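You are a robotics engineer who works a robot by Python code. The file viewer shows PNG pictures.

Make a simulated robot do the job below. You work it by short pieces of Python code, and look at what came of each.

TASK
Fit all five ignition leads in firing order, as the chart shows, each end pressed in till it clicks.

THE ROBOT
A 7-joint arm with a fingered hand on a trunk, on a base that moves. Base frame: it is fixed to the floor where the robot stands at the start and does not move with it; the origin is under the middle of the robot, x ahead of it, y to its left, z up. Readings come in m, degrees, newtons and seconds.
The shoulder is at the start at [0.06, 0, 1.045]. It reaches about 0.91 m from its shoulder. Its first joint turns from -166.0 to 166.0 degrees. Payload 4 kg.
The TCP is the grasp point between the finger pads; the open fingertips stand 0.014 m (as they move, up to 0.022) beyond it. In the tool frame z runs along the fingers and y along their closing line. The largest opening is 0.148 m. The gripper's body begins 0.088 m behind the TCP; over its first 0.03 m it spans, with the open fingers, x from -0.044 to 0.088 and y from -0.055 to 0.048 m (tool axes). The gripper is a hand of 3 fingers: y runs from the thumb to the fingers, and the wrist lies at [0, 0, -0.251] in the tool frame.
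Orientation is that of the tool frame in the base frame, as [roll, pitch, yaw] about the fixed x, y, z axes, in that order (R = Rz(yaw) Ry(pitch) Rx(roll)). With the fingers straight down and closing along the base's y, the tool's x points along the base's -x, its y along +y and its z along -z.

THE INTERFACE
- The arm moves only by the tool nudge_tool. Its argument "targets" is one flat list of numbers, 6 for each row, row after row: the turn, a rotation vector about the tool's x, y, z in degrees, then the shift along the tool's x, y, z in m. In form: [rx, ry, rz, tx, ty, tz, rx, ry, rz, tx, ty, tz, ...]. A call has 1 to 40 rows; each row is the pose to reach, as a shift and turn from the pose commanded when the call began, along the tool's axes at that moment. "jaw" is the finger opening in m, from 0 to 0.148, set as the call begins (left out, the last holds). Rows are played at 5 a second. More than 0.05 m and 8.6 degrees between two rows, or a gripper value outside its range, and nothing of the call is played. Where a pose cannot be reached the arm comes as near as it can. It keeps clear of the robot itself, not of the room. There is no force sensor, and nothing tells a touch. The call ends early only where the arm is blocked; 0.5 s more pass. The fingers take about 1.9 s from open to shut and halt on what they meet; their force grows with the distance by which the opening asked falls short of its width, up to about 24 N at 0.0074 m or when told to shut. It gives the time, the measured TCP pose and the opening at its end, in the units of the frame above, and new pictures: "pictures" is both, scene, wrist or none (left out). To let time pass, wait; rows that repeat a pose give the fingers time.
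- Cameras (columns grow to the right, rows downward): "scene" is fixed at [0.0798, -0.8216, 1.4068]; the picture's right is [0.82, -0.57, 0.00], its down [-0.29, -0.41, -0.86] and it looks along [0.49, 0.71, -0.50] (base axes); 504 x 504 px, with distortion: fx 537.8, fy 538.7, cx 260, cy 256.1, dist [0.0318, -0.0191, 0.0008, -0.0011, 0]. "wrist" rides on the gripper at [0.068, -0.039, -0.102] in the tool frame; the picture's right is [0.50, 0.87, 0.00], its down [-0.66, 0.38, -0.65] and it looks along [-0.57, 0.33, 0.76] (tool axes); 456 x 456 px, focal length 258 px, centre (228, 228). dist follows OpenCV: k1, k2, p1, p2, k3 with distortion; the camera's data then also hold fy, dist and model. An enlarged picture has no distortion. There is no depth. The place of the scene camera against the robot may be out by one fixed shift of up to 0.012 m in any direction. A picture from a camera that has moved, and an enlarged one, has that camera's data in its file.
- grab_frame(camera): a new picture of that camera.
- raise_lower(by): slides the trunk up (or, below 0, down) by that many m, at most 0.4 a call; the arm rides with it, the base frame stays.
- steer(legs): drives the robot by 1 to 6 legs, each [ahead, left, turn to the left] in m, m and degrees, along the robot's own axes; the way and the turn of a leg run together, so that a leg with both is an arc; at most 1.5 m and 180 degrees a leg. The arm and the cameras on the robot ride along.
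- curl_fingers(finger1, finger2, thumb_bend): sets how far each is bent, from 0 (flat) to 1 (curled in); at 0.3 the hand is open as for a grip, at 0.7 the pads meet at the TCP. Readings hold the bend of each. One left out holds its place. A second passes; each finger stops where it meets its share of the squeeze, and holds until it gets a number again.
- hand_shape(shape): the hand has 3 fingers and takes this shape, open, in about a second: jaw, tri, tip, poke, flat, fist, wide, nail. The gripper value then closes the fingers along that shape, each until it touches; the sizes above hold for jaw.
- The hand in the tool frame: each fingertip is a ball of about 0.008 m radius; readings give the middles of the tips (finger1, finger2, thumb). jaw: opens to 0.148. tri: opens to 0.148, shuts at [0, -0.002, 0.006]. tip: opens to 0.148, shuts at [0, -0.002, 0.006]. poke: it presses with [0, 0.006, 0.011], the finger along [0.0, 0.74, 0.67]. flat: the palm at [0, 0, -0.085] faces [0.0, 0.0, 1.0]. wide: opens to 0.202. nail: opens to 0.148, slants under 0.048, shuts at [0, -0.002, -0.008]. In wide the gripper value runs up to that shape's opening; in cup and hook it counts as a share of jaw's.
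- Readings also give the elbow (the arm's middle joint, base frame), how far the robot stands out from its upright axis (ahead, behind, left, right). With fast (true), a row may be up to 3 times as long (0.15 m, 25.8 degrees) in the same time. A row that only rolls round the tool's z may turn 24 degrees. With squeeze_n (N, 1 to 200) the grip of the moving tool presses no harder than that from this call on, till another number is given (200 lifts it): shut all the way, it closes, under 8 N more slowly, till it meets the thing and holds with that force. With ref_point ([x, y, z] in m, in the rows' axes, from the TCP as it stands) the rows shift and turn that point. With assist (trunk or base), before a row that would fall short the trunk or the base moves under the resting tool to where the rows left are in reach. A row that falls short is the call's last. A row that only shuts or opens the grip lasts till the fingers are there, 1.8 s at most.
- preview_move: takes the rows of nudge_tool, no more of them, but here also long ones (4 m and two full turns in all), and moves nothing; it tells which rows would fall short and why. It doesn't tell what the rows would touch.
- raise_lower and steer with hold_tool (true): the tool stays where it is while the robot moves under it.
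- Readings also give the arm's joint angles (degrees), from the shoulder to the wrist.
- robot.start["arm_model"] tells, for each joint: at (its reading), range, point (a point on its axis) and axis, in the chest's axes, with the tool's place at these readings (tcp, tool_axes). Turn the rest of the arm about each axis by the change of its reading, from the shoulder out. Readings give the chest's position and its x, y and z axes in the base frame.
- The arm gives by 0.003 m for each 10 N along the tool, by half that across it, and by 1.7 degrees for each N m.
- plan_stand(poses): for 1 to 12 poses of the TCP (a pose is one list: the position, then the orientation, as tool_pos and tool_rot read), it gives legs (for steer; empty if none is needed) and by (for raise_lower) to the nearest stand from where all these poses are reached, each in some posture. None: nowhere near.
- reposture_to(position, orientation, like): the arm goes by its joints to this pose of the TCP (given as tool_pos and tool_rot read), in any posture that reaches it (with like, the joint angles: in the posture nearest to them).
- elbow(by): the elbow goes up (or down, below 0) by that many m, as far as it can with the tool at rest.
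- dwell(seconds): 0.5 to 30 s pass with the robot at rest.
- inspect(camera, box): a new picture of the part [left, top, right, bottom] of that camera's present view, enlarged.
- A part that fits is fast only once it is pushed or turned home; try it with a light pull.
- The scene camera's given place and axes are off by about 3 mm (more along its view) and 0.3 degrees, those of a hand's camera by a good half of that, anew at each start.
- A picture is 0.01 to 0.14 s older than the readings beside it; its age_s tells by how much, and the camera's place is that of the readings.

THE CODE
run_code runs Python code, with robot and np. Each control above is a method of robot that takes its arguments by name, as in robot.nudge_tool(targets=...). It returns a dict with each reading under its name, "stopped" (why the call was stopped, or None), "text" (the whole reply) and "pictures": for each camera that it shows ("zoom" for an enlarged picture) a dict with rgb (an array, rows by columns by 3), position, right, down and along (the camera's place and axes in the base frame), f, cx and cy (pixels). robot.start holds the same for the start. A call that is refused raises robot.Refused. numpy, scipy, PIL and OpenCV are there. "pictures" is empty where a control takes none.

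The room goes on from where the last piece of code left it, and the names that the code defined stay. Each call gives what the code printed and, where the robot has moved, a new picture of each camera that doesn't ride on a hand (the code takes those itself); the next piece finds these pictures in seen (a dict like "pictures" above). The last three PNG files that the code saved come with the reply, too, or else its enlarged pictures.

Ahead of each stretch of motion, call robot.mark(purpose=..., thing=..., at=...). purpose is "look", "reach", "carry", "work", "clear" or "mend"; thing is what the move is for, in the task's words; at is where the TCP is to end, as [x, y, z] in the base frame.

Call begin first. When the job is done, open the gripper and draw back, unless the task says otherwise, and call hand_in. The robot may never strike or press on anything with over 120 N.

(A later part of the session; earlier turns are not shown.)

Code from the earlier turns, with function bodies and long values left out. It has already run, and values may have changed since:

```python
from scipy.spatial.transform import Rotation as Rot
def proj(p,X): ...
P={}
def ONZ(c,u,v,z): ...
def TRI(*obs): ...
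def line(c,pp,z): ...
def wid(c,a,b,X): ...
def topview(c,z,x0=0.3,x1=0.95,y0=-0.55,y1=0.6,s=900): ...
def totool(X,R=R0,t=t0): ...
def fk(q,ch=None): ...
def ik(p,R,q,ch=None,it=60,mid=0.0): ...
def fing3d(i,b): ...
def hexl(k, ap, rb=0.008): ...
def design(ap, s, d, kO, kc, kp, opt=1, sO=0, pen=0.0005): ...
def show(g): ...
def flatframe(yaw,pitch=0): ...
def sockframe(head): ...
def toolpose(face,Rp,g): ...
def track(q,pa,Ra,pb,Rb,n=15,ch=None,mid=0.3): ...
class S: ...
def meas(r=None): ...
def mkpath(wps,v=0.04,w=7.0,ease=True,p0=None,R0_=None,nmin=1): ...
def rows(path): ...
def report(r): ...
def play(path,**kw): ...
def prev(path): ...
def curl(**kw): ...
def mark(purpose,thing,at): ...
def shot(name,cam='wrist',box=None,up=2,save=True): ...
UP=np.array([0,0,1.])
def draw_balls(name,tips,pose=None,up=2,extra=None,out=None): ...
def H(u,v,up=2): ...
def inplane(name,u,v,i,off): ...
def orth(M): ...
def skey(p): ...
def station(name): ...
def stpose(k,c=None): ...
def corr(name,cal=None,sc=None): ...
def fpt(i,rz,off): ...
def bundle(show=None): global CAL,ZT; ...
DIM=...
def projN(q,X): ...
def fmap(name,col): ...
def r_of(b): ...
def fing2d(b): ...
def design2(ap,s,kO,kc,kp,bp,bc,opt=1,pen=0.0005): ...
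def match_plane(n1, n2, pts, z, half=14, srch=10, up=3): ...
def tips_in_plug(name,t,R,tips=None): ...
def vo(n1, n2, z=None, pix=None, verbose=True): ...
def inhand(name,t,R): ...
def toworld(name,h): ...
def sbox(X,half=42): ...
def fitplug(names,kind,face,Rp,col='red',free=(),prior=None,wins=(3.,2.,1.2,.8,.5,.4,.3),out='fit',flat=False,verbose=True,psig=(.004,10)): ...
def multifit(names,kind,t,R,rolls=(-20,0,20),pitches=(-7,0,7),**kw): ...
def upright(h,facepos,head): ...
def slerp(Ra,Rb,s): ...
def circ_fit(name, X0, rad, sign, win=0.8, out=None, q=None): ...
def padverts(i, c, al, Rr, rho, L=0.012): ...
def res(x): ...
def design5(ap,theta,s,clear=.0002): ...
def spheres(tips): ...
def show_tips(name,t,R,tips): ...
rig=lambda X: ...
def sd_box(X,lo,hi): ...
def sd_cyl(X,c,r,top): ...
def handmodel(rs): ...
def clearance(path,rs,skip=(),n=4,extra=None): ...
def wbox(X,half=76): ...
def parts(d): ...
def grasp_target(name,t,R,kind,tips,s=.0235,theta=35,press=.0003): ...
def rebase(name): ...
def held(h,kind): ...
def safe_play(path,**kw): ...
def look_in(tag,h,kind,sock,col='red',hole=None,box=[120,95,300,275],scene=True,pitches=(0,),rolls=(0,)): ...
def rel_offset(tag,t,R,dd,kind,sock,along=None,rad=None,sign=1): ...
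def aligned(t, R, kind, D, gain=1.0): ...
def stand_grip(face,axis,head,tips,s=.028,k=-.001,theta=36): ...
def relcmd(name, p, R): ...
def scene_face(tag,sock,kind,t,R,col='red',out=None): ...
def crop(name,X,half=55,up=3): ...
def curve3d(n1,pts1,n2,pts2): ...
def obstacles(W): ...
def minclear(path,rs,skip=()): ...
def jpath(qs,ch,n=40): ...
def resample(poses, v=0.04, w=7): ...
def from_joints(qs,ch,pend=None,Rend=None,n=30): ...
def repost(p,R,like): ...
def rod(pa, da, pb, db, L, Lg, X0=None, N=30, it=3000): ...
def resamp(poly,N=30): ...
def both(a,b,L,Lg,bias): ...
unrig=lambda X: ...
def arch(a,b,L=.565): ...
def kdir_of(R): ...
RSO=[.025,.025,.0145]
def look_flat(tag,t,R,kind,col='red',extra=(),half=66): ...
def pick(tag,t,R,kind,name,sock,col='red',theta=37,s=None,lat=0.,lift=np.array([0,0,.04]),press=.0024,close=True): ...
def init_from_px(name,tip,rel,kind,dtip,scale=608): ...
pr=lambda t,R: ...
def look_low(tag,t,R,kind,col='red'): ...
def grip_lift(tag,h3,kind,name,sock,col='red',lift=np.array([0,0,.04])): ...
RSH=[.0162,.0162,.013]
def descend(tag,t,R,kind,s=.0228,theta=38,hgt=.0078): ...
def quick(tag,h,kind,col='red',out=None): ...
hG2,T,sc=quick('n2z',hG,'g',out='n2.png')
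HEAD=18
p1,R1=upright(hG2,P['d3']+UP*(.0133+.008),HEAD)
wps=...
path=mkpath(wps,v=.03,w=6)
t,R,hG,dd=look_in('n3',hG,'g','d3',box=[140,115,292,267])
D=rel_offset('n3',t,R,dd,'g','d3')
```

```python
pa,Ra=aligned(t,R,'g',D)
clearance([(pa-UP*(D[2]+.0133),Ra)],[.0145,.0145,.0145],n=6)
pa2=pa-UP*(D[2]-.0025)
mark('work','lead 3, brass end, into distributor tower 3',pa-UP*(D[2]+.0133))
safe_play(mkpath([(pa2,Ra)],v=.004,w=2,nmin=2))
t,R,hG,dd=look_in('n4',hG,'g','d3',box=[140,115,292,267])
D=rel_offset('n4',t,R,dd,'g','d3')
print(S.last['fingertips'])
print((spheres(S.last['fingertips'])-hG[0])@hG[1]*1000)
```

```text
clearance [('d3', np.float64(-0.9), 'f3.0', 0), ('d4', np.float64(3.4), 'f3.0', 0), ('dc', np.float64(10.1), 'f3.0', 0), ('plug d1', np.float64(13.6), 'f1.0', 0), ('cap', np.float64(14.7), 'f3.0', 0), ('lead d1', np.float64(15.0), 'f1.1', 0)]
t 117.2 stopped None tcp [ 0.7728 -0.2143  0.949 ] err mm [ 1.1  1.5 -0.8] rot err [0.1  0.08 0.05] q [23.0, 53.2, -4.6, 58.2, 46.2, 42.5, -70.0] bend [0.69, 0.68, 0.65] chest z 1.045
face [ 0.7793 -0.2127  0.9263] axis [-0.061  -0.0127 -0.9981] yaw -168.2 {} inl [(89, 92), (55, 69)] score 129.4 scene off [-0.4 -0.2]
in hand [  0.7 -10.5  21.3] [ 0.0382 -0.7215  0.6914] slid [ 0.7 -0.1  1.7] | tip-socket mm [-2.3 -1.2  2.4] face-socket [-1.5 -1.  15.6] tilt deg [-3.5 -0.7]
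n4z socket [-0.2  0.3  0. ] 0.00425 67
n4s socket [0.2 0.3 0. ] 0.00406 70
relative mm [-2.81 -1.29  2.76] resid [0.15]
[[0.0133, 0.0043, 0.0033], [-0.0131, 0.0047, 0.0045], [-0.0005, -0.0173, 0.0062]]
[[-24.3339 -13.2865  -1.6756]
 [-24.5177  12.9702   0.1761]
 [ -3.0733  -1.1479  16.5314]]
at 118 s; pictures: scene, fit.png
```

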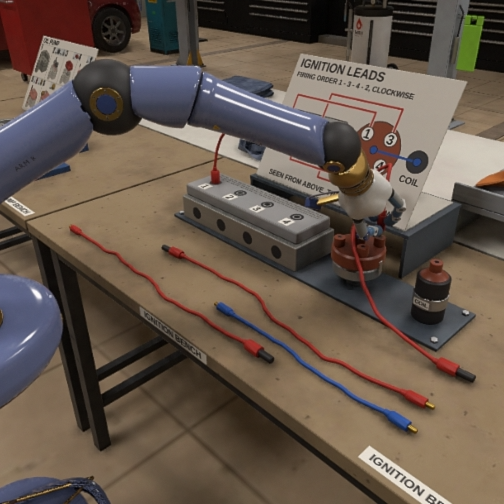

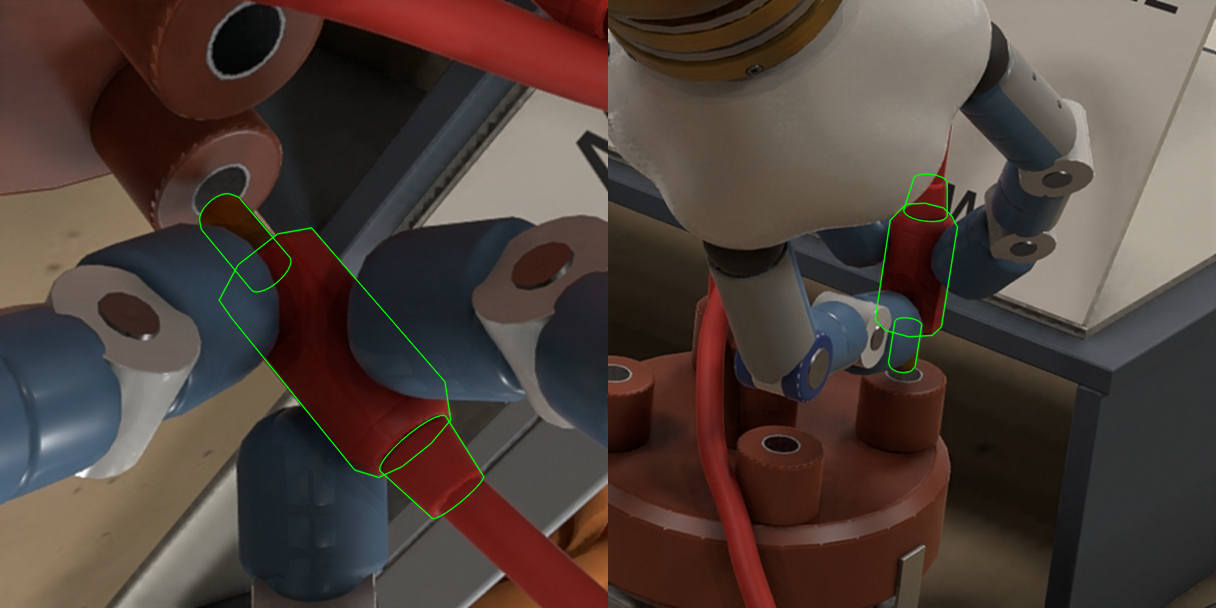

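```python
shot('n5z',box=[140,115,292,267],save=False)
r=robot.grab_frame(camera='wrist');print([k for k in r.keys()]);print(r.get('fingertips'))
t5,R5,dd5=fitplug(['n5z'],'g',t,R,col='red');print(np.round((t5-t)*1000,1),np.degrees(R5[:2,0]))
Lp=DIM['g']['Lp']
tip=t+R[:,0]*Lp
pin=t-R[:,0]*.0244   # pinch point
# pose with the pinch over the axis
off=np.r_[(pin-tip)[:2]+D[:2],0];print('pinch off',off*1000)
for dth in (0,4,8):
    axl=S.R[:,0]
    for sg in (1,-1):
        Q=Rot.from_rotvec(axl*np.radians(dth)*sg).as_matrix()
        if (Q@S.R)[2,2]<=S.R[2,2]+1e-9: break
    pm,Rm=meas()
    ps=pin+Q@(pm-pin)-off-UP*(D[2]+Lp)
    print(dth,sg,np.degrees(np.arccos(-(Q@Rm)[2,2])));clearance([(ps,Q@Rm)],[.0145,.0145,.0173],n=5)
```

```text
['stopped', 'text', 'taken', 'pictures']
None
face [ 0.7795 -0.2127  0.9259] axis [-0.0776 -0.0089 -0.9969] yaw -173.4 {} inl [(88, 92)] score 78.8 scene off [0. 0.]
[ 0.2 -0.  -0.5] [-4.4483 -0.5123]
pinch off [-0.5086 -0.8098  0.    ]
0 1 42.73412554371561
clearance [('d3', np.float64(-3.5), 'f3.0', 0), ('d4', np.float64(0.7), 'f3.0', 0), ('dc', np.float64(8.4), 'f3.0', 0), ('plug d1', np.float64(11.1), 'f1.0', 0), ('cap', np.float64(11.8), 'f3.0', 0)]
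4 1 38.73944538745516
clearance [('d3', np.float64(-1.8), 'f3.0', 0), ('d4', np.float64(3.0), 'f3.0', 0), ('dc', np.float64(8.4), 'f3.0', 0), ('lead d1', np.float64(10.7), 'f1.1', 0), ('plug d1', np.float64(10.9), 'f1.0', 0)]
8 1 34.74574500307754
clearance [('d3', np.float64(-0.1), 'f3.0', 0), ('d4', np.float64(5.5), 'f3.0', 0), ('dc', np.float64(8.4), 'f3.0', 0), ('lead d1', np.float64(8.8), 'f1.2', 0), ('plug d1', np.float64(10.6), 'f1.0', 0)]
at 123 s; pictures: fit.png
```

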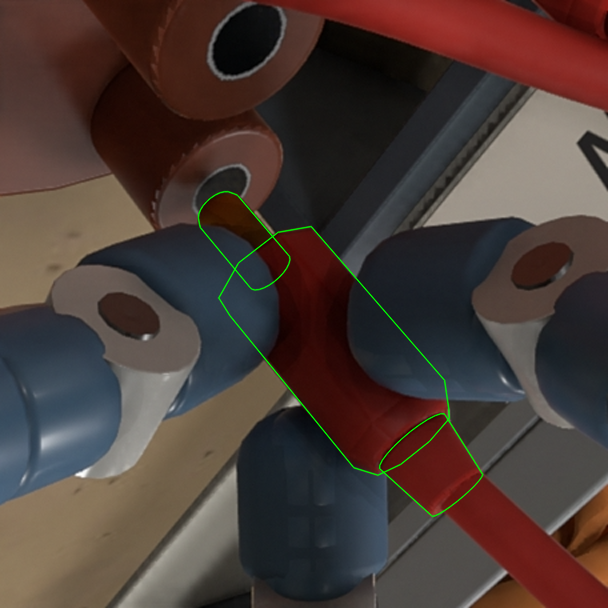

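```python
Dxy=np.r_[D[0]-.0002,D[1],0]
pA=S.p-Dxy; pB=pA-UP*(D[2]+.0045)
pinB=pin-Dxy-UP*(D[2]+.0045)
Q=Rot.from_rotvec(S.R[:,0]*np.radians(7)).as_matrix()
pinC=pin-off-UP*(D[2]+.0105)
pC=pinC+Q@(S.p-pin);RC=Q@S.R
path=[(pA,S.R),(pA-UP*.001,S.R)]+mkpath([(pB,S.R),(pC,RC)],v=.003,w=2.5,p0=pA-UP*.001,ease=False)
print(len(path))
safe_play(path)
t,R,hG,dd=look_in('n6',inhand('n5z',t5,R5),'g','d3',box=[140,115,292,267],pitches=(-10,-5,0,5,10))
print(S.last['fingertips'])
print((spheres(S.last['fingertips'])-hG[0])@hG[1]*1000)
```

```text
7
t 128.0 stopped None tcp [ 0.7729 -0.2131  0.94  ] err mm [0.7 1.9 2.3] rot err [ 0.15 -0.11 -0.04] q [19.3, 57.2, -10.5, 49.6, 40.0, 49.8, -60.2] bend [0.69, 0.67, 0.65] chest z 1.0451
alts [(112, [-13.4, 8.4, 3.5]), (111, [-13.4, 8.4, 3.6]), (111, [-13.4, 8.4, 3.6]), (111, [-13.4, 8.4, 3.6]), (110, [-17.2, 7.4, 2.8])]
face [ 0.782  -0.2115  0.9162] axis [-0.0319 -0.0291 -0.9991] yaw -137.6 {} inl [(71, 77), (52, 64)] score 112.2 scene off [-0.6 -0.3]
in hand [-0.  -6.  24.5] [ 0.0147 -0.6172  0.7866] slid [-1.6  1.  -5.1] | tip-socket mm [ 0.8 -0.3 -7.8] face-socket [1.3 0.1 5.5] tilt deg [-1.8 -1.7]
[[0.0117, 0.0039, 0.0025], [-0.013, 0.0062, 0.0046], [-0.0005, -0.0173, 0.0062]]
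[[-24.2589 -12.4489  -1.0195]
 [-23.683   12.4729   4.8415]
 [ -5.1077  -6.8066  20.4409]]
at 128 s; pictures: scene, fit.png
```

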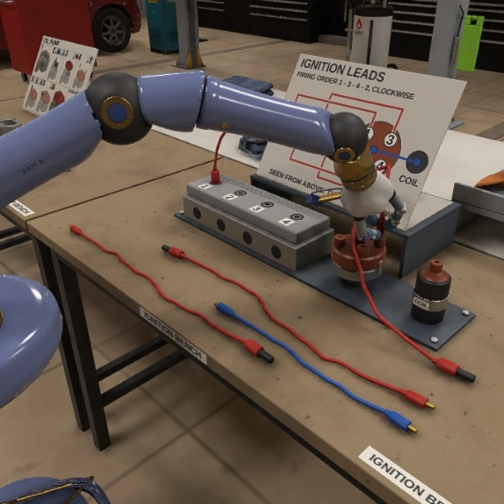

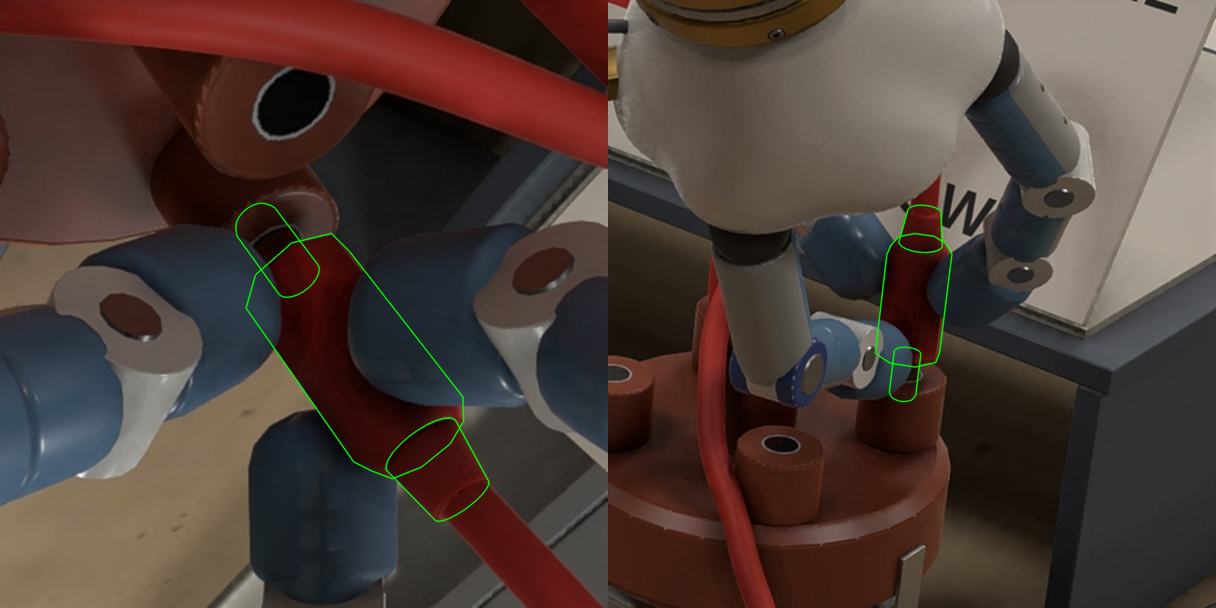

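```python
pS=S.p+np.array([-.0008,-.0008,-.0128])
safe_play(mkpath([(pS,S.R)],v=.003,w=2,ease=False))
t2,R2=scene_face('n7s','d3','g',np.r_[P['d3'][:2],P['d3'][2]+.001],sockframe(18),out='n7s')
print(S.last['fingertips'])
shot('n7z',box=[140,115,292,267])
```

```text
t 129.3 stopped None tcp [ 0.7708 -0.2152  0.9337] err mm [-0.6  0.6  8.8] rot err [ 0.08 -0.55 -0.03] q [19.6, 57.2, -9.9, 50.9, 40.4, 48.3, -61.4] bend [0.69, 0.68, 0.65] chest z 1.0442
n7s scene face height mm 4.02 score 53
[[0.0111, 0.0066, 0.0021], [-0.0132, 0.005, 0.0029], [-0.0005, -0.0173, 0.0062]]
at 129 s; pictures: scene, n7s.png, n7z.png
```

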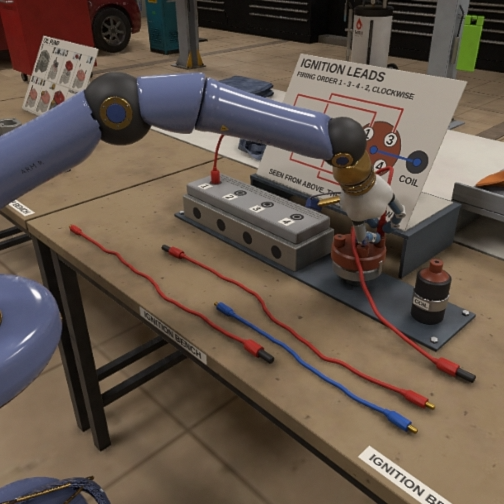

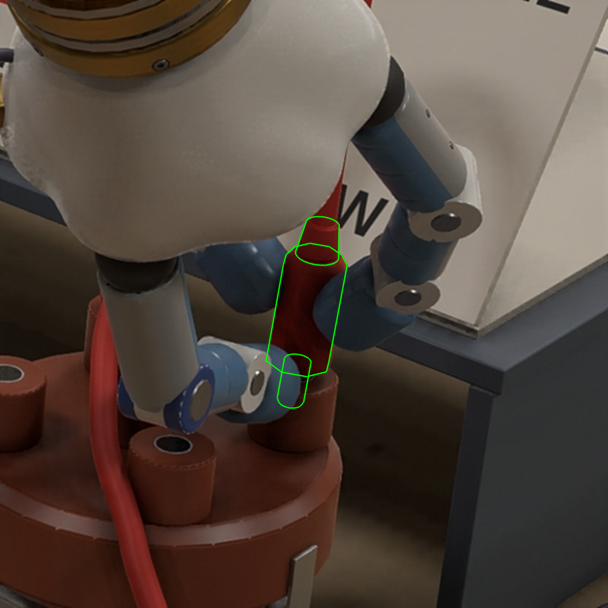

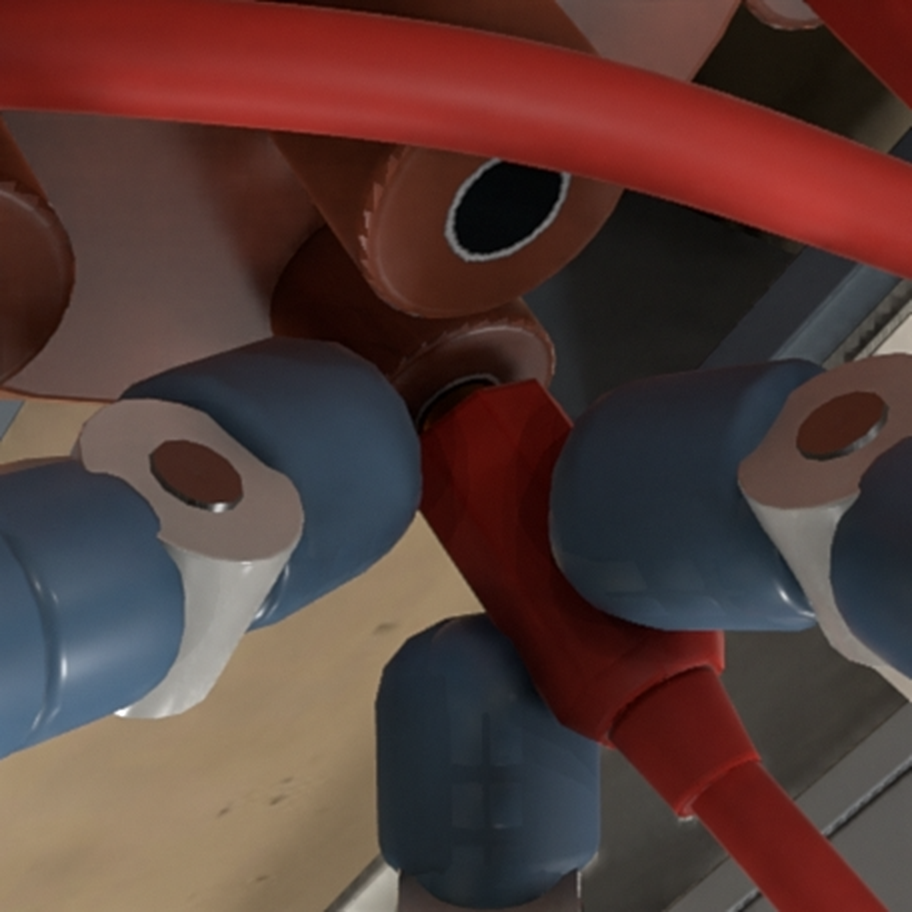

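```python
t,R,hG7,dd=look_in('n8',hG,'g','d3',box=[140,115,292,267],pitches=(-5,0,5),rolls=(-15,0,15))
print((spheres(S.last['fingertips'])-hG7[0])@hG7[1]*1000)
pm,Rm=meas()
clearance([(pm,Rm)],[.0135,.0135,.0173],n=5)
W=spheres(S.last['fingertips'])@Rm.T+pm;print((W-P['d3'])*1000)
u=proj(corr('n8s'),P['d3']) if False else None
b=sbox(P['d3']);c=[(b[0]+b[2])/2,(b[1]+b[3])/2];shot('n8c',cam='scene',box=[c[0]-28,c[1]-28,c[0]+14,c[1]+14])
```

```text
alts [(119, [4.4, -0.3, -2.4]), (119, [4.4, -0.3, -2.4]), (119, [4.5, -0.3, -2.4]), (119, [4.3, -0.3, -2.4]), (118, [-40.6, 0.6, -2.4])]
face [ 0.7818 -0.2125  0.9142] axis [-0.051   0.0029 -0.9987] yaw 176.7 {} inl [(80, 87), (48, 64)] score 120.6 scene off [-0.8 -0.1]
in hand [ 0.  -2.7 22.8] [ 0.0537 -0.6291  0.7755] slid [-3.4  0.4 -1.5] | tip-socket mm [ 0.4 -0.8 -9.7] face-socket [ 1.1 -0.9  3.5] tilt deg [-2.9  0.2]
[[-20.8617 -14.3384   1.336 ]
 [-21.9499  10.9386   6.7034]
 [ -1.364   -5.6351  22.4559]]
clearance [('d3', np.float64(1.1), 'f3.0', 0), ('d4', np.float64(4.0), 'f3.0', 0), ('dc', np.float64(9.5), 'f3.0', 0), ('lead d1', np.float64(12.6), 'f1.2', 0), ('plug d1', np.float64(13.2), 'f1.0', 0)]
[[ -6.234   10.6348  24.328 ]
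 [  2.0813 -13.848   24.9321]
 [-20.9371  -7.5725   5.5059]]
at 129 s; pictures: fit.png, n8c.png
```

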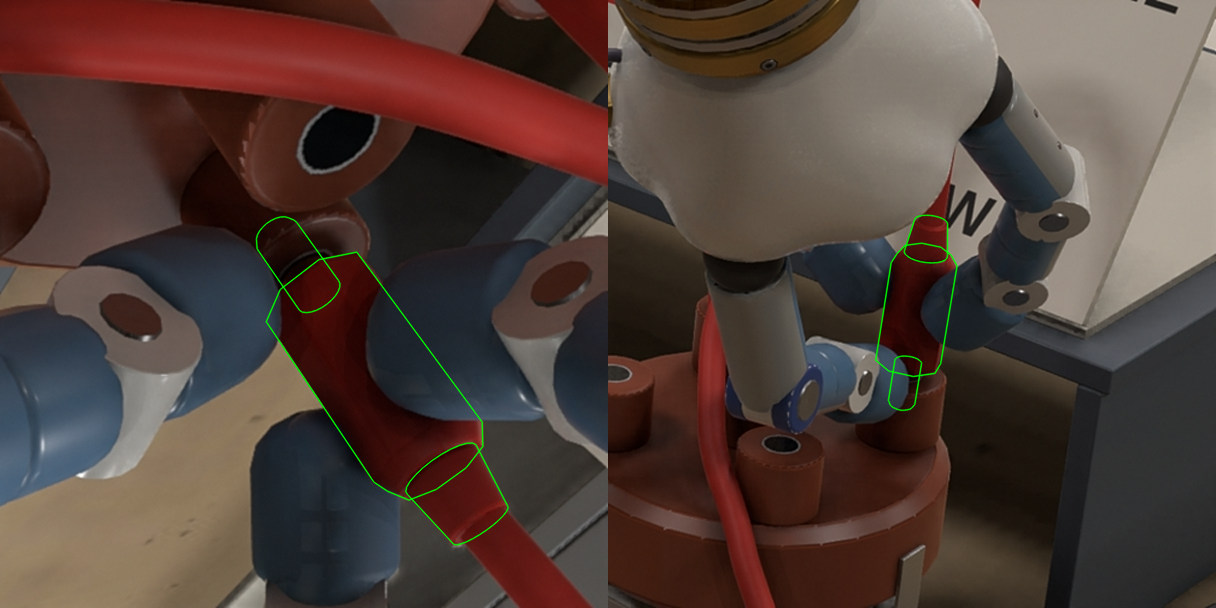

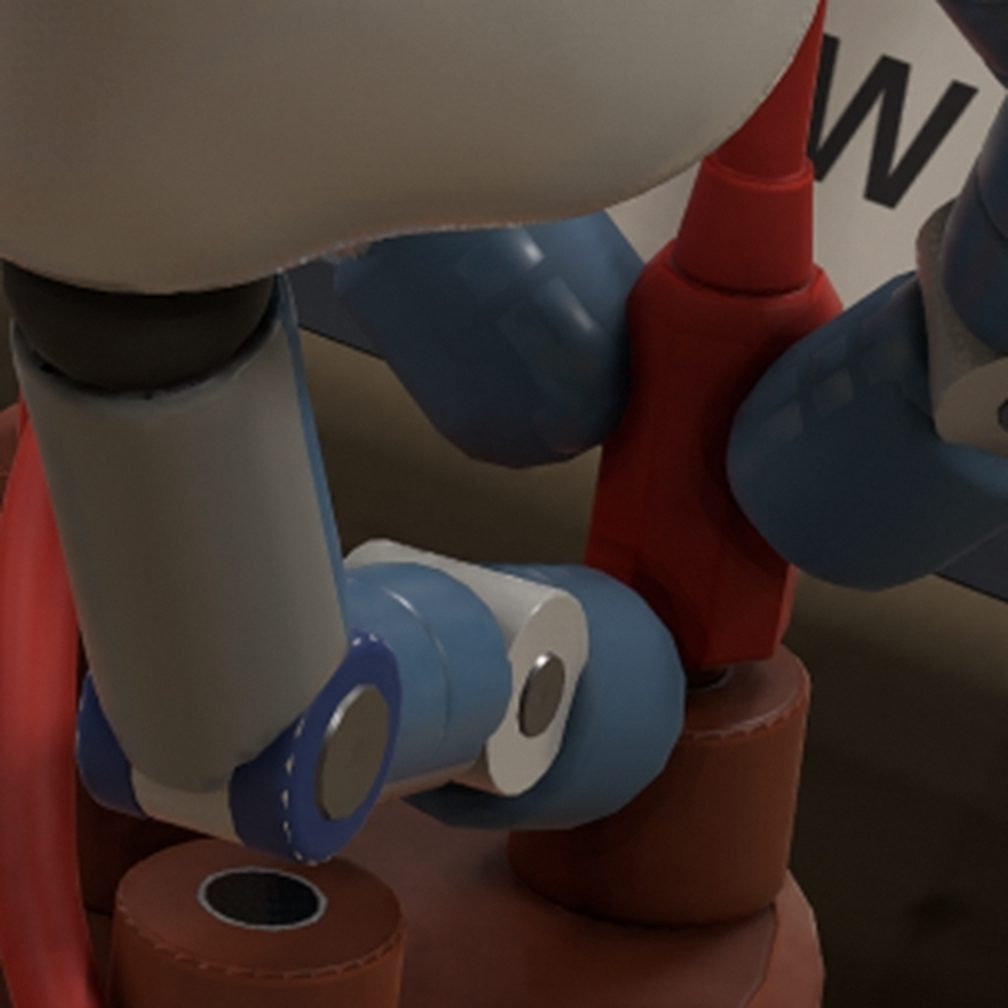

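```python
mark('mend','lead 3, brass end: grip it squarely for the last press',pm+UP*.004)
safe_play(mkpath([(pm-np.array([.0006,.001,-.0003]),S.R)],v=.005,nmin=2,ease=False))
curl(finger1=.635,finger2=.635)
t,R,hG8,dd=look_in('n9',hG7,'g','d3',box=[140,115,292,267],pitches=(-5,0,5),rolls=(-15,0,15))
```

```text
t 130.0 stopped None tcp [ 0.7698 -0.2147  0.9348] err mm [-0.4  1.5  0.8] rot err [ 0.12 -0.02 -0.05] q [19.6, 57.0, -10.1, 50.6, 40.0, 49.2, -60.8] bend [0.69, 0.68, 0.65] chest z 1.0449
t 131.3 stopped None tcp [ 0.7707 -0.2159  0.9325] err mm [ 0.5  0.3 -1.5] rot err [ 0.16  0.2  -0.05] q [19.5, 57.1, -10.2, 50.5, 39.9, 49.2, -60.6] bend [0.63, 0.63, 0.66] chest z 1.0451
tips [[0.0179, 0.0109, 0.0056], [-0.0183, 0.0102, 0.0061], [0.0002, -0.0159, 0.0062]] opening 0.0171
alts [(149, [-4.7, 2.5, -0.4]), (148, [-4.7, 2.4, -0.4]), (146, [-3.6, 2.0, -1.0]), (139, [-0.9, 1.2, -1.1]), (139, [-1.0, 1.2, -1.1])]
face [ 0.7817 -0.2125  0.9133] axis [-0.0172  0.0187 -0.9997] yaw 132.6 {} inl [(101, 110), (64, 79)] score 151.2 scene off [-0.9 -0.6]
in hand [ 0.7 -2.1 22.9] [ 0.0554 -0.5898  0.8056] slid [-0.3 -0.6 -0.7] | tip-socket mm [  0.7  -0.6 -10.6] face-socket [ 1.  -0.9  2.6] tilt deg [-1.   1.1]
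at 131 s; pictures: scene, fit.png
```

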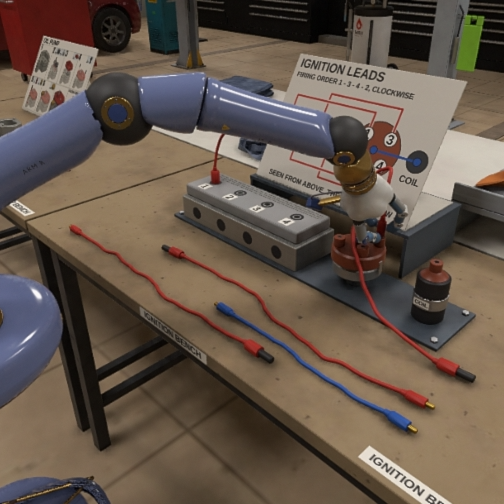

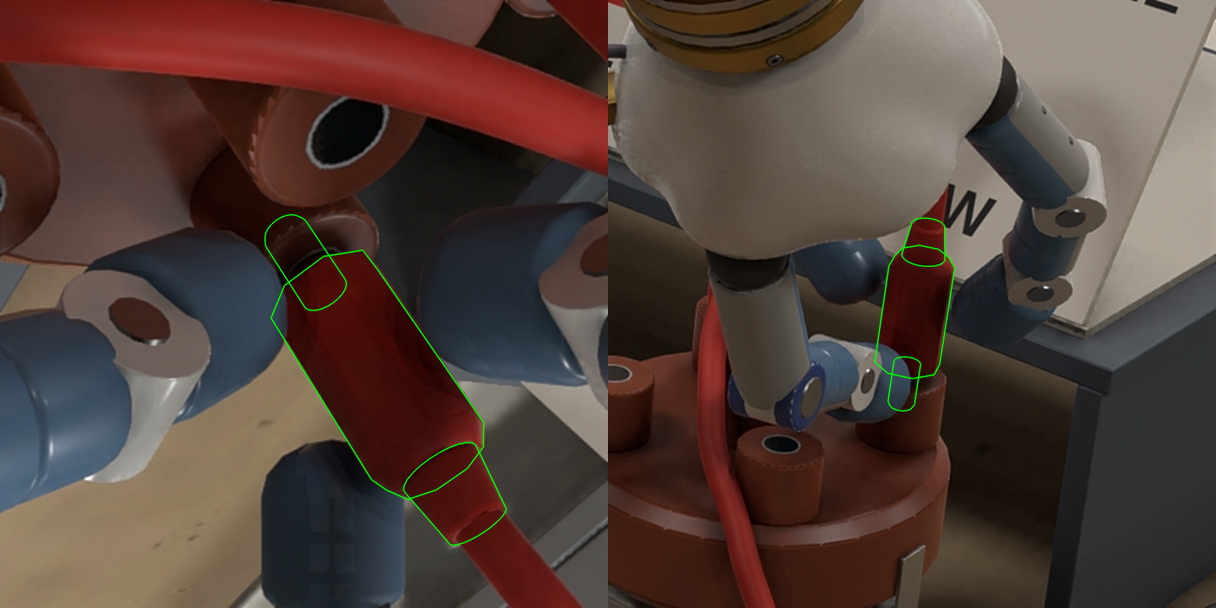

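```python
TIPG=[[0.0133,0.0046,0.0044],[-0.0131,0.0047,0.0045],[0.0002,-0.0159,0.0062]]
pm,Rm=meas()
Q=Rot.from_rotvec(S.R[:,0]*np.radians(3)).as_matrix()
sp=spheres(TIPG);mid=(sp[0]+sp[1])/2
fw=np.array([np.cos(np.radians(18)),np.sin(np.radians(18)),0])
tgt=t-R[:,0]*.0275+fw*.0005
pg=tgt-(Q@Rm)@mid
print('move',(pg-pm)*1000, 'thumb',(pg+Q@Rm@sp[2]-P['d3'])*1000)
clearance([(pg,Q@Rm),(pg-UP*.005,Q@Rm)],[.0145,.0145,.016],n=5)
safe_play(mkpath([(S.p+pg-pm,Q@S.R)],v=.005,w=3,nmin=2,ease=False))
curl(finger1=.9,finger2=.9)
t,R,hG9,dd=look_in('n10',inhand('n9z',t,R),'g','d3',box=[140,115,292,267]) if False else (t,R,None,dd)
shot('n10z',box=[140,115,292,267],save=False)
t,R,dd=fitplug(['n10z'],'g',t,R);hG9=inhand('n10z',t,R)
print((spheres(S.last['fingertips'])-hG9[0])@hG9[1]*1000)
```

```text
move [2.9909 0.2951 8.804 ] thumb [-18.0173  -7.8206  14.6514]
clearance [('d3', np.float64(2.4), 'f3.0', 1), ('lead d1', np.float64(9.8), 'f1.1', 1), ('d4', np.float64(9.8), 'f3.0', 1), ('dc', np.float64(10.5), 'f3.0', 1), ('cable 1', np.float64(12.0), 'f1.2', 1)]
t 132.2 stopped None tcp [ 0.7741 -0.2162  0.9411] err mm [ 0.9 -0.3 -1.7] rot err [-0.    0.05  0.05] q [18.6, 60.1, -12.8, 42.1, 37.0, 55.7, -55.2] bend [0.63, 0.63, 0.66] chest z 1.0451
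t 133.1 stopped None tcp [ 0.7753 -0.2149  0.9426] err mm [ 2.1  1.  -0.2] rot err [ 0.03 -0.05  0.15] q [18.5, 60.2, -12.8, 41.8, 37.0, 55.7, -55.1] bend [0.67, 0.68, 0.66] chest z 1.0451
tips [[0.0137, 0.006, 0.0041], [-0.0137, 0.0065, 0.0033], [0.0002, -0.0159, 0.0062]] opening 0.0104
face [ 0.7817 -0.2121  0.9139] axis [ 0.0702  0.0459 -0.9965] yaw 33.2 {} inl [(67, 71)] score 64.0 scene off [0. 0.]
[[-28.3461 -11.2921 -10.1709]
 [-30.7404  15.1471   0.3936]
 [-14.7697  -5.466   16.1656]]
at 133 s; pictures: scene, fit.png
```

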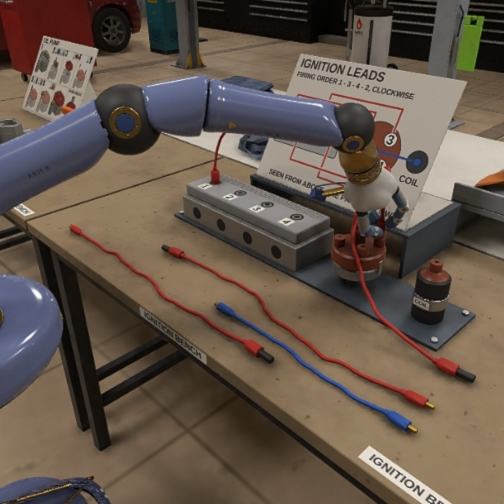

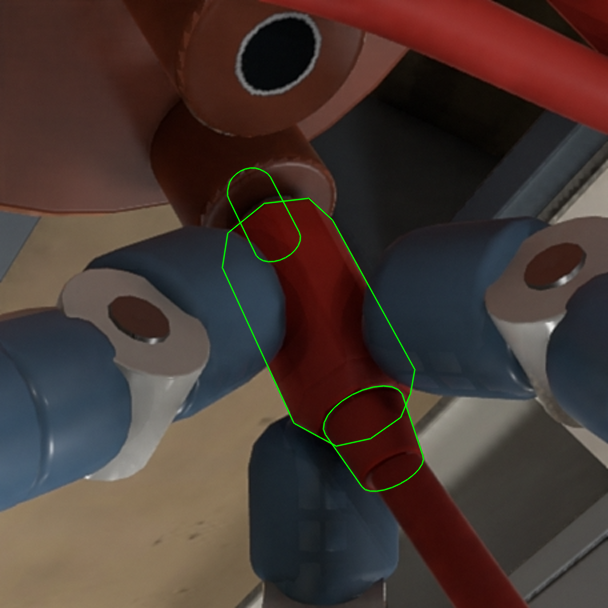

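```python
t,R,hG9,dd=look_in('n11',hG9,'g','d3',box=[140,115,292,267],pitches=(-4,0,4),rolls=(-15,0,15,25))
print((spheres(S.last['fingertips'])-hG9[0])@hG9[1]*1000)
pm,Rm=meas();W=spheres(S.last['fingertips'])@Rm.T+pm;print((W-P['d3'])*1000)
```

```text
alts [(105, [-1.2, -0.8, -1.3]), (104, [-1.2, -0.8, -1.4]), (104, [-1.2, -0.8, -1.4]), (104, [-1.1, -0.8, -1.4]), (104, [-1.1, -0.8, -1.4])]
face [ 0.7814 -0.2119  0.9138] axis [ 0.0511  0.0527 -0.9973] yaw 45.9 {} inl [(65, 71), (45, 58)] score 102.1 scene off [-0.8 -0.2]
in hand [  1.8 -10.6  28.1] [ 0.0692 -0.4855  0.8715] slid [ 0.1 -0.3  0.2] | tip-socket mm [  1.3   0.4 -10.2] face-socket [ 0.6 -0.3  3.1] tilt deg [2.9 3. ]
[[-28.315  -11.3261 -10.2465]
 [-31.0505  14.9104   0.7322]
 [-14.5607  -5.6508  16.0306]]
[[ -0.3502  13.0906  31.5695]
 [  7.6736 -14.2769  33.306 ]
 [-16.3242  -7.1938  15.9089]]
at 133 s; pictures: fit.png
```

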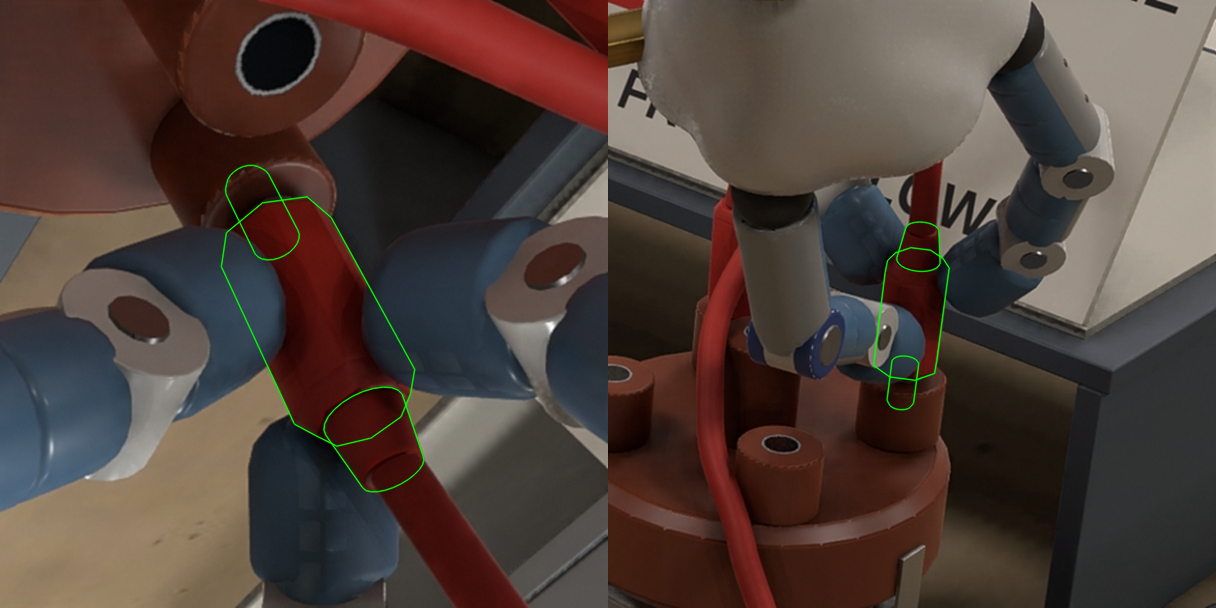

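```python
mark('work','lead 3, brass end: press home in tower 3',S.p-UP*.004)
pS=S.p+np.array([.0022,.0016,-.0115])
safe_play(mkpath([(pS,S.R)],v=.003,w=2,ease=False))
t,R,hG9,dd=look_in('n12',hG9,'g','d3',box=[140,115,292,267],pitches=(-4,0,4),rolls=(0,))
print(S.last['fingertips']);print((spheres(S.last['fingertips'])-hG9[0])@hG9[1]*1000)
pm,Rm=meas();W=spheres(S.last['fingertips'])@Rm.T+pm;print((W-P['d3'])*1000)
shot('n8c',cam='scene',box=[c[0]-28,c[1]-28,c[0]+14,c[1]+14])
```

```text
t 134.4 stopped None tcp [ 0.7759 -0.2135  0.9384] err mm [0.5 0.8 7.1] rot err [-0.02 -0.58  0.17] q [18.4, 60.2, -12.4, 43.0, 37.2, 54.3, -55.7] bend [0.68, 0.68, 0.66] chest z 1.0449
alts [(114, [-0.3, -1.5, -0.4]), (114, [-0.3, -1.5, -0.4]), (113, [-0.3, -1.6, -0.5])]
face [ 0.7813 -0.2121  0.9128] axis [ 0.0381  0.0381 -0.9985] yaw 45.0 {} inl [(68, 74), (50, 62)] score 109.1 scene off [-1.  -0.4]
in hand [ 0.5 -9.5 24.9] [ 0.0628 -0.506   0.8602] slid [-3.4  0.8  0.9] | tip-socket mm [  1.1   0.  -11.1] face-socket [ 0.6 -0.5  2.2] tilt deg [2.2 2.2]
[[0.0119, 0.0068, 0.0037], [-0.0143, 0.0065, 0.003], [-0.0007, -0.0174, 0.0071]]
[[-25.2186 -11.5281  -9.563 ]
 [-28.0685  14.4416   0.5994]
 [ -9.2043  -6.7509  16.1683]]
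[[ -0.1324  13.3277  27.4588]
 [  8.4407 -13.2718  29.6476]
 [-16.2813  -6.0898  10.0361]]
at 134 s; pictures: scene, fit.png, n8c.png
```

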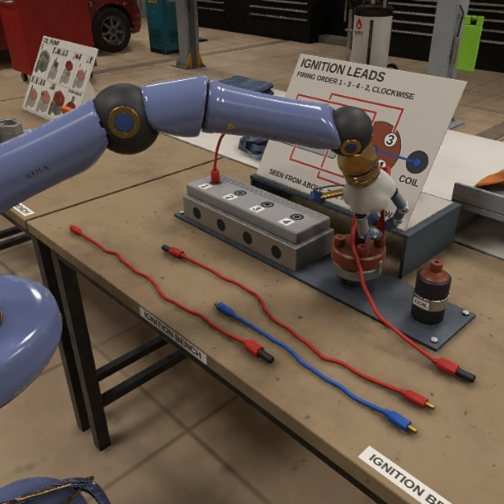

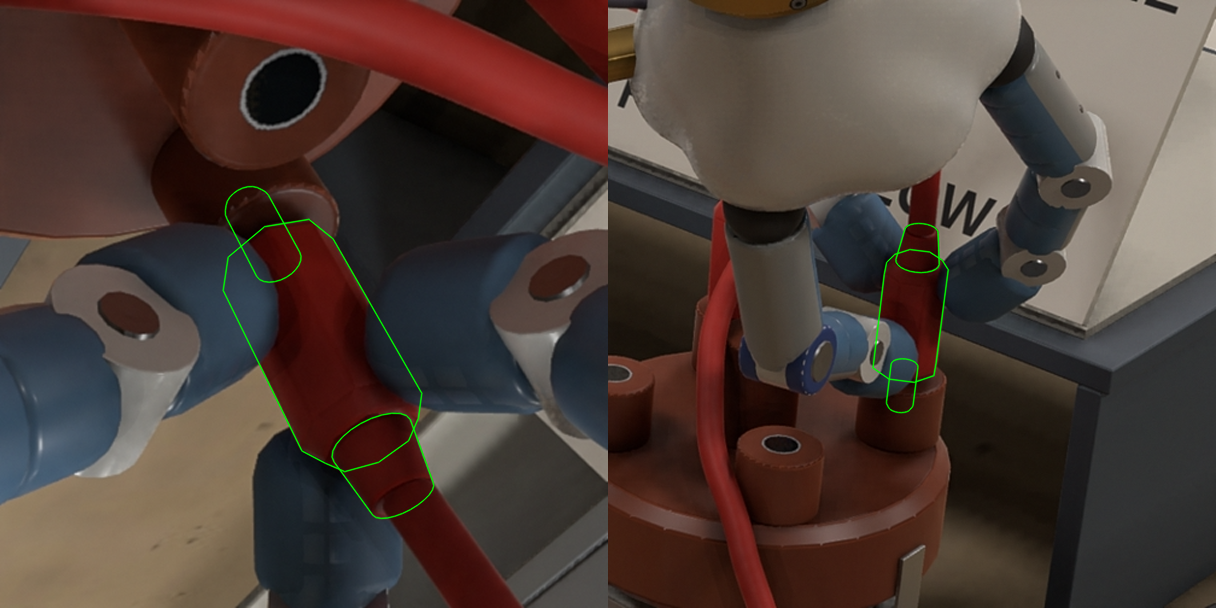

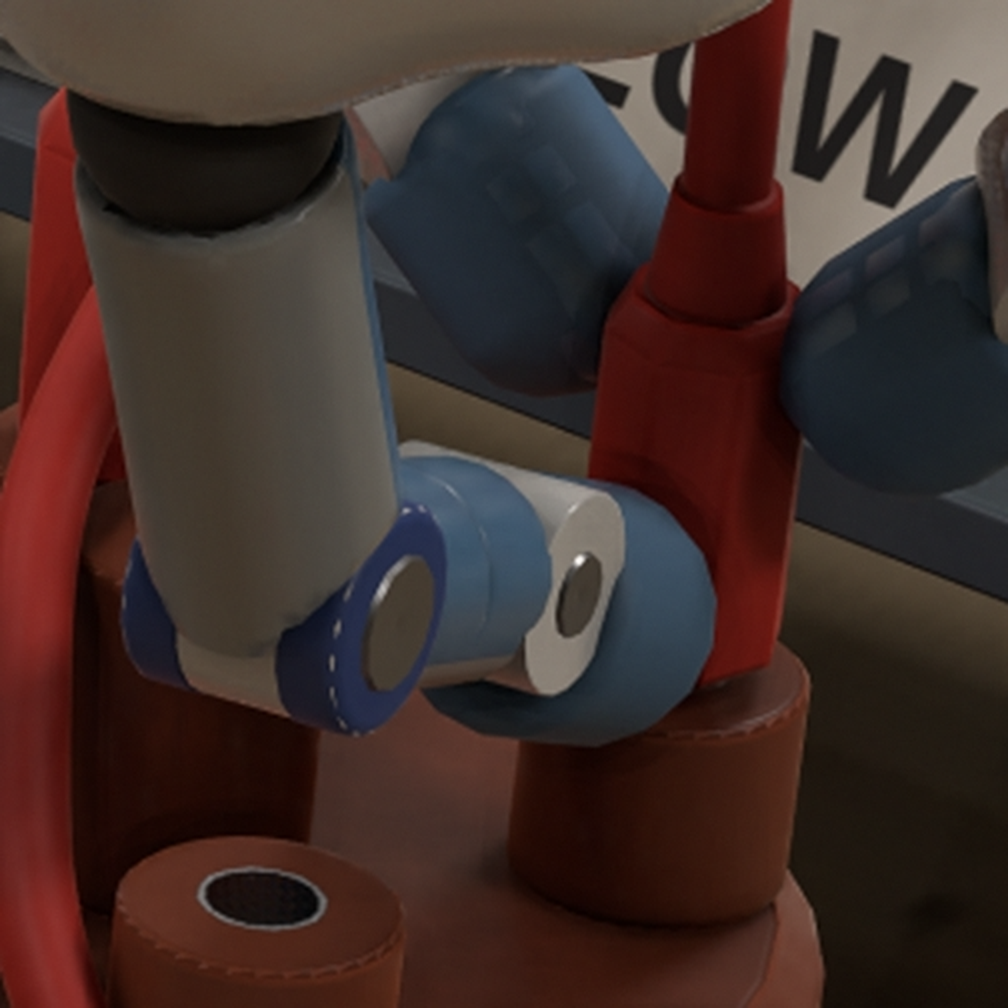

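```python
pS=S.p+np.array([.0014,.0009,-.004])
safe_play(mkpath([(pS,S.R)],v=.004,w=2,ease=False))
t,R,hG9,dd=look_in('n13',hG9,'g','d3',box=[140,115,292,267],pitches=(-4,0,4),rolls=(0,))
print(S.last['fingertips']);print((spheres(S.last['fingertips'])-hG9[0])@hG9[1]*1000)
pm,Rm=meas();W=spheres(S.last['fingertips'])@Rm.T+pm;print((W-P['d3'])*1000)
shot('n8c',cam='scene',box=[c[0]-28,c[1]-28,c[0]+14,c[1]+14])
```

```text
t 135.3 stopped None tcp [ 0.7764 -0.2118  0.9343] err mm [-0.4  1.6  7. ] rot err [-0.02 -0.58  0.17] q [18.3, 60.6, -12.4, 42.7, 37.2, 54.0, -55.6] bend [0.68, 0.68, 0.65] chest z 1.0449
alts [(112, [-0.5, -2.6, -0.6]), (111, [-0.6, -2.6, -0.6]), (111, [-0.6, -2.6, -0.6])]
face [ 0.7815 -0.212   0.9092] axis [-0.0002  0.0171 -0.9999] yaw 90.6 {} inl [(67, 73), (55, 61)] score 111.2 scene off [-1.  -0.1]
in hand [ 0.1 -9.7 24.1] [ 0.0545 -0.5438  0.8374] slid [-0.5  0.1  0.7] | tip-socket mm [  0.8  -0.1 -14.7] face-socket [ 0.8 -0.3 -1.4] tilt deg [-0.  1.]
[[0.0119, 0.0068, 0.0037], [-0.0129, 0.007, 0.0035], [0.0, -0.0153, 0.0043]]
[[-24.9991 -11.779   -9.2533]
 [-26.9097  13.3126   1.0151]
 [-11.3991  -7.1019  15.4902]]
[[  0.3676  15.0277  23.3588]
 [  8.5827 -10.8377  24.834 ]
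 [-15.6121  -4.1979   9.4267]]
at 135 s; pictures: scene, fit.png, n8c.png
```

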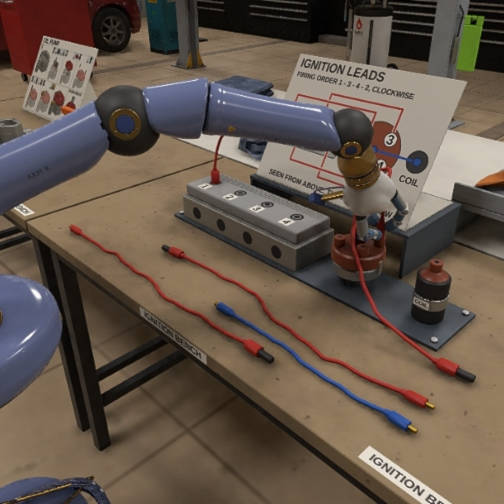

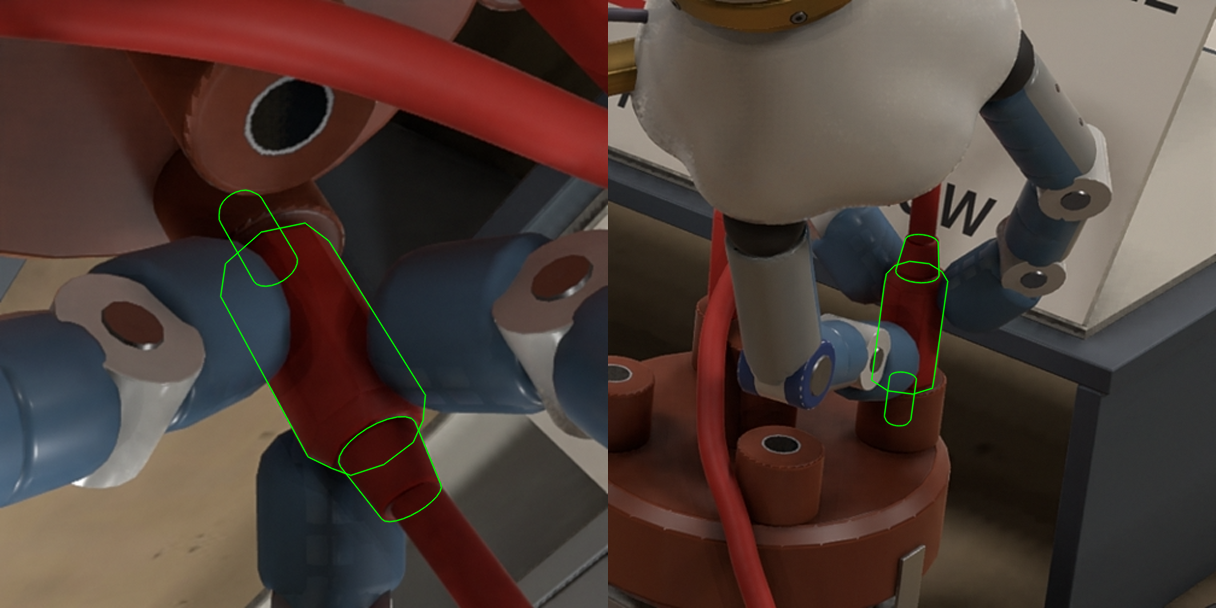

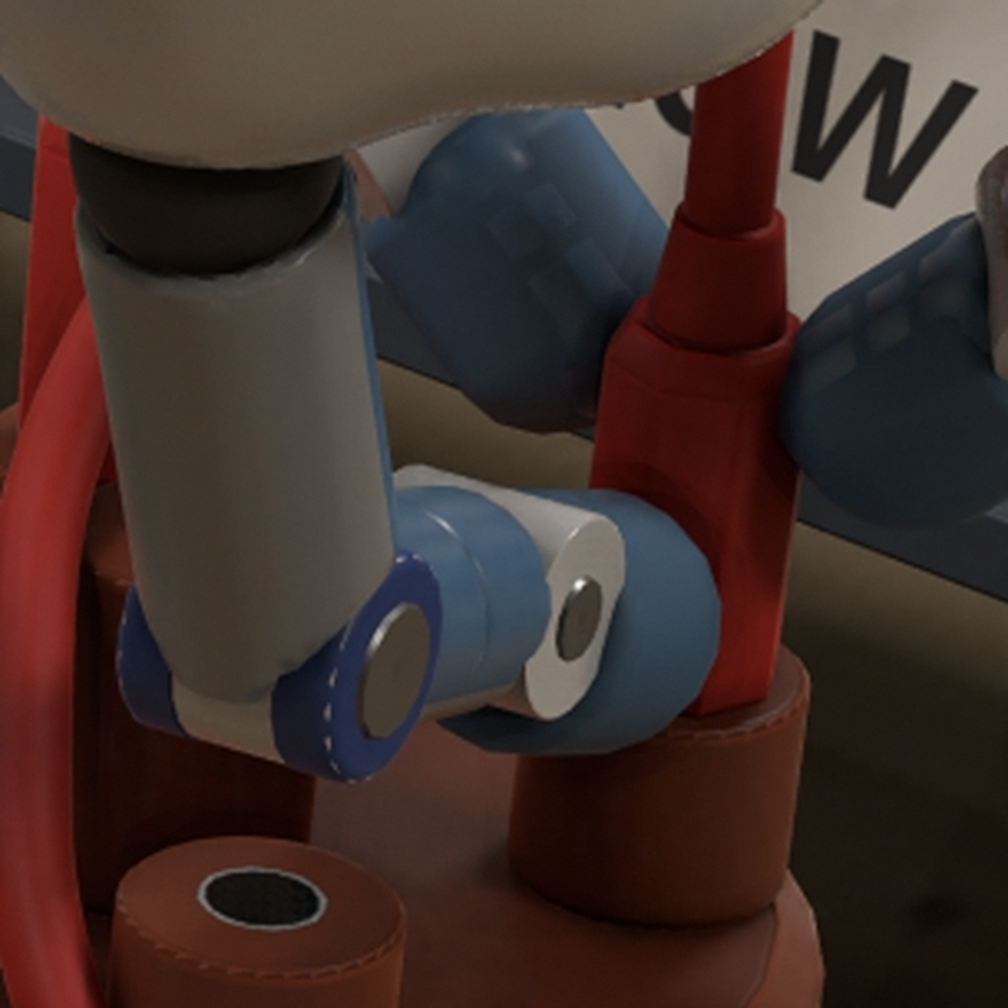

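```python
mark('work','lead 3, brass end: light pull',S.p+UP*.012)
pS=S.p+np.array([-.0028,-.0005,.0125])
safe_play(mkpath([(pS,S.R)],v=.005,w=2,ease=False))
t2,R2=scene_face('n14s','d3','g',t,R)
print(S.last['fingertips'])
shot('n8c',cam='scene',box=[c[0]-28,c[1]-28,c[0]+14,c[1]+14])
shot('sc',cam='scene')
```

```text
t 136.3 stopped None tcp [ 0.7763 -0.2123  0.9372] err mm [ 2.3  1.6 -2.6] rot err [0.1  0.08 0.15] q [18.3, 60.2, -12.5, 42.5, 36.8, 55.0, -55.1] bend [0.68, 0.68, 0.66] chest z 1.0443
n14s scene face height mm -1.60 score 52
[[0.0121, 0.0058, 0.0034], [-0.0136, 0.0057, 0.0031], [0.0002, -0.0173, 0.0067]]
at 136 s; pictures: scene, n8c.png, sc.png
```

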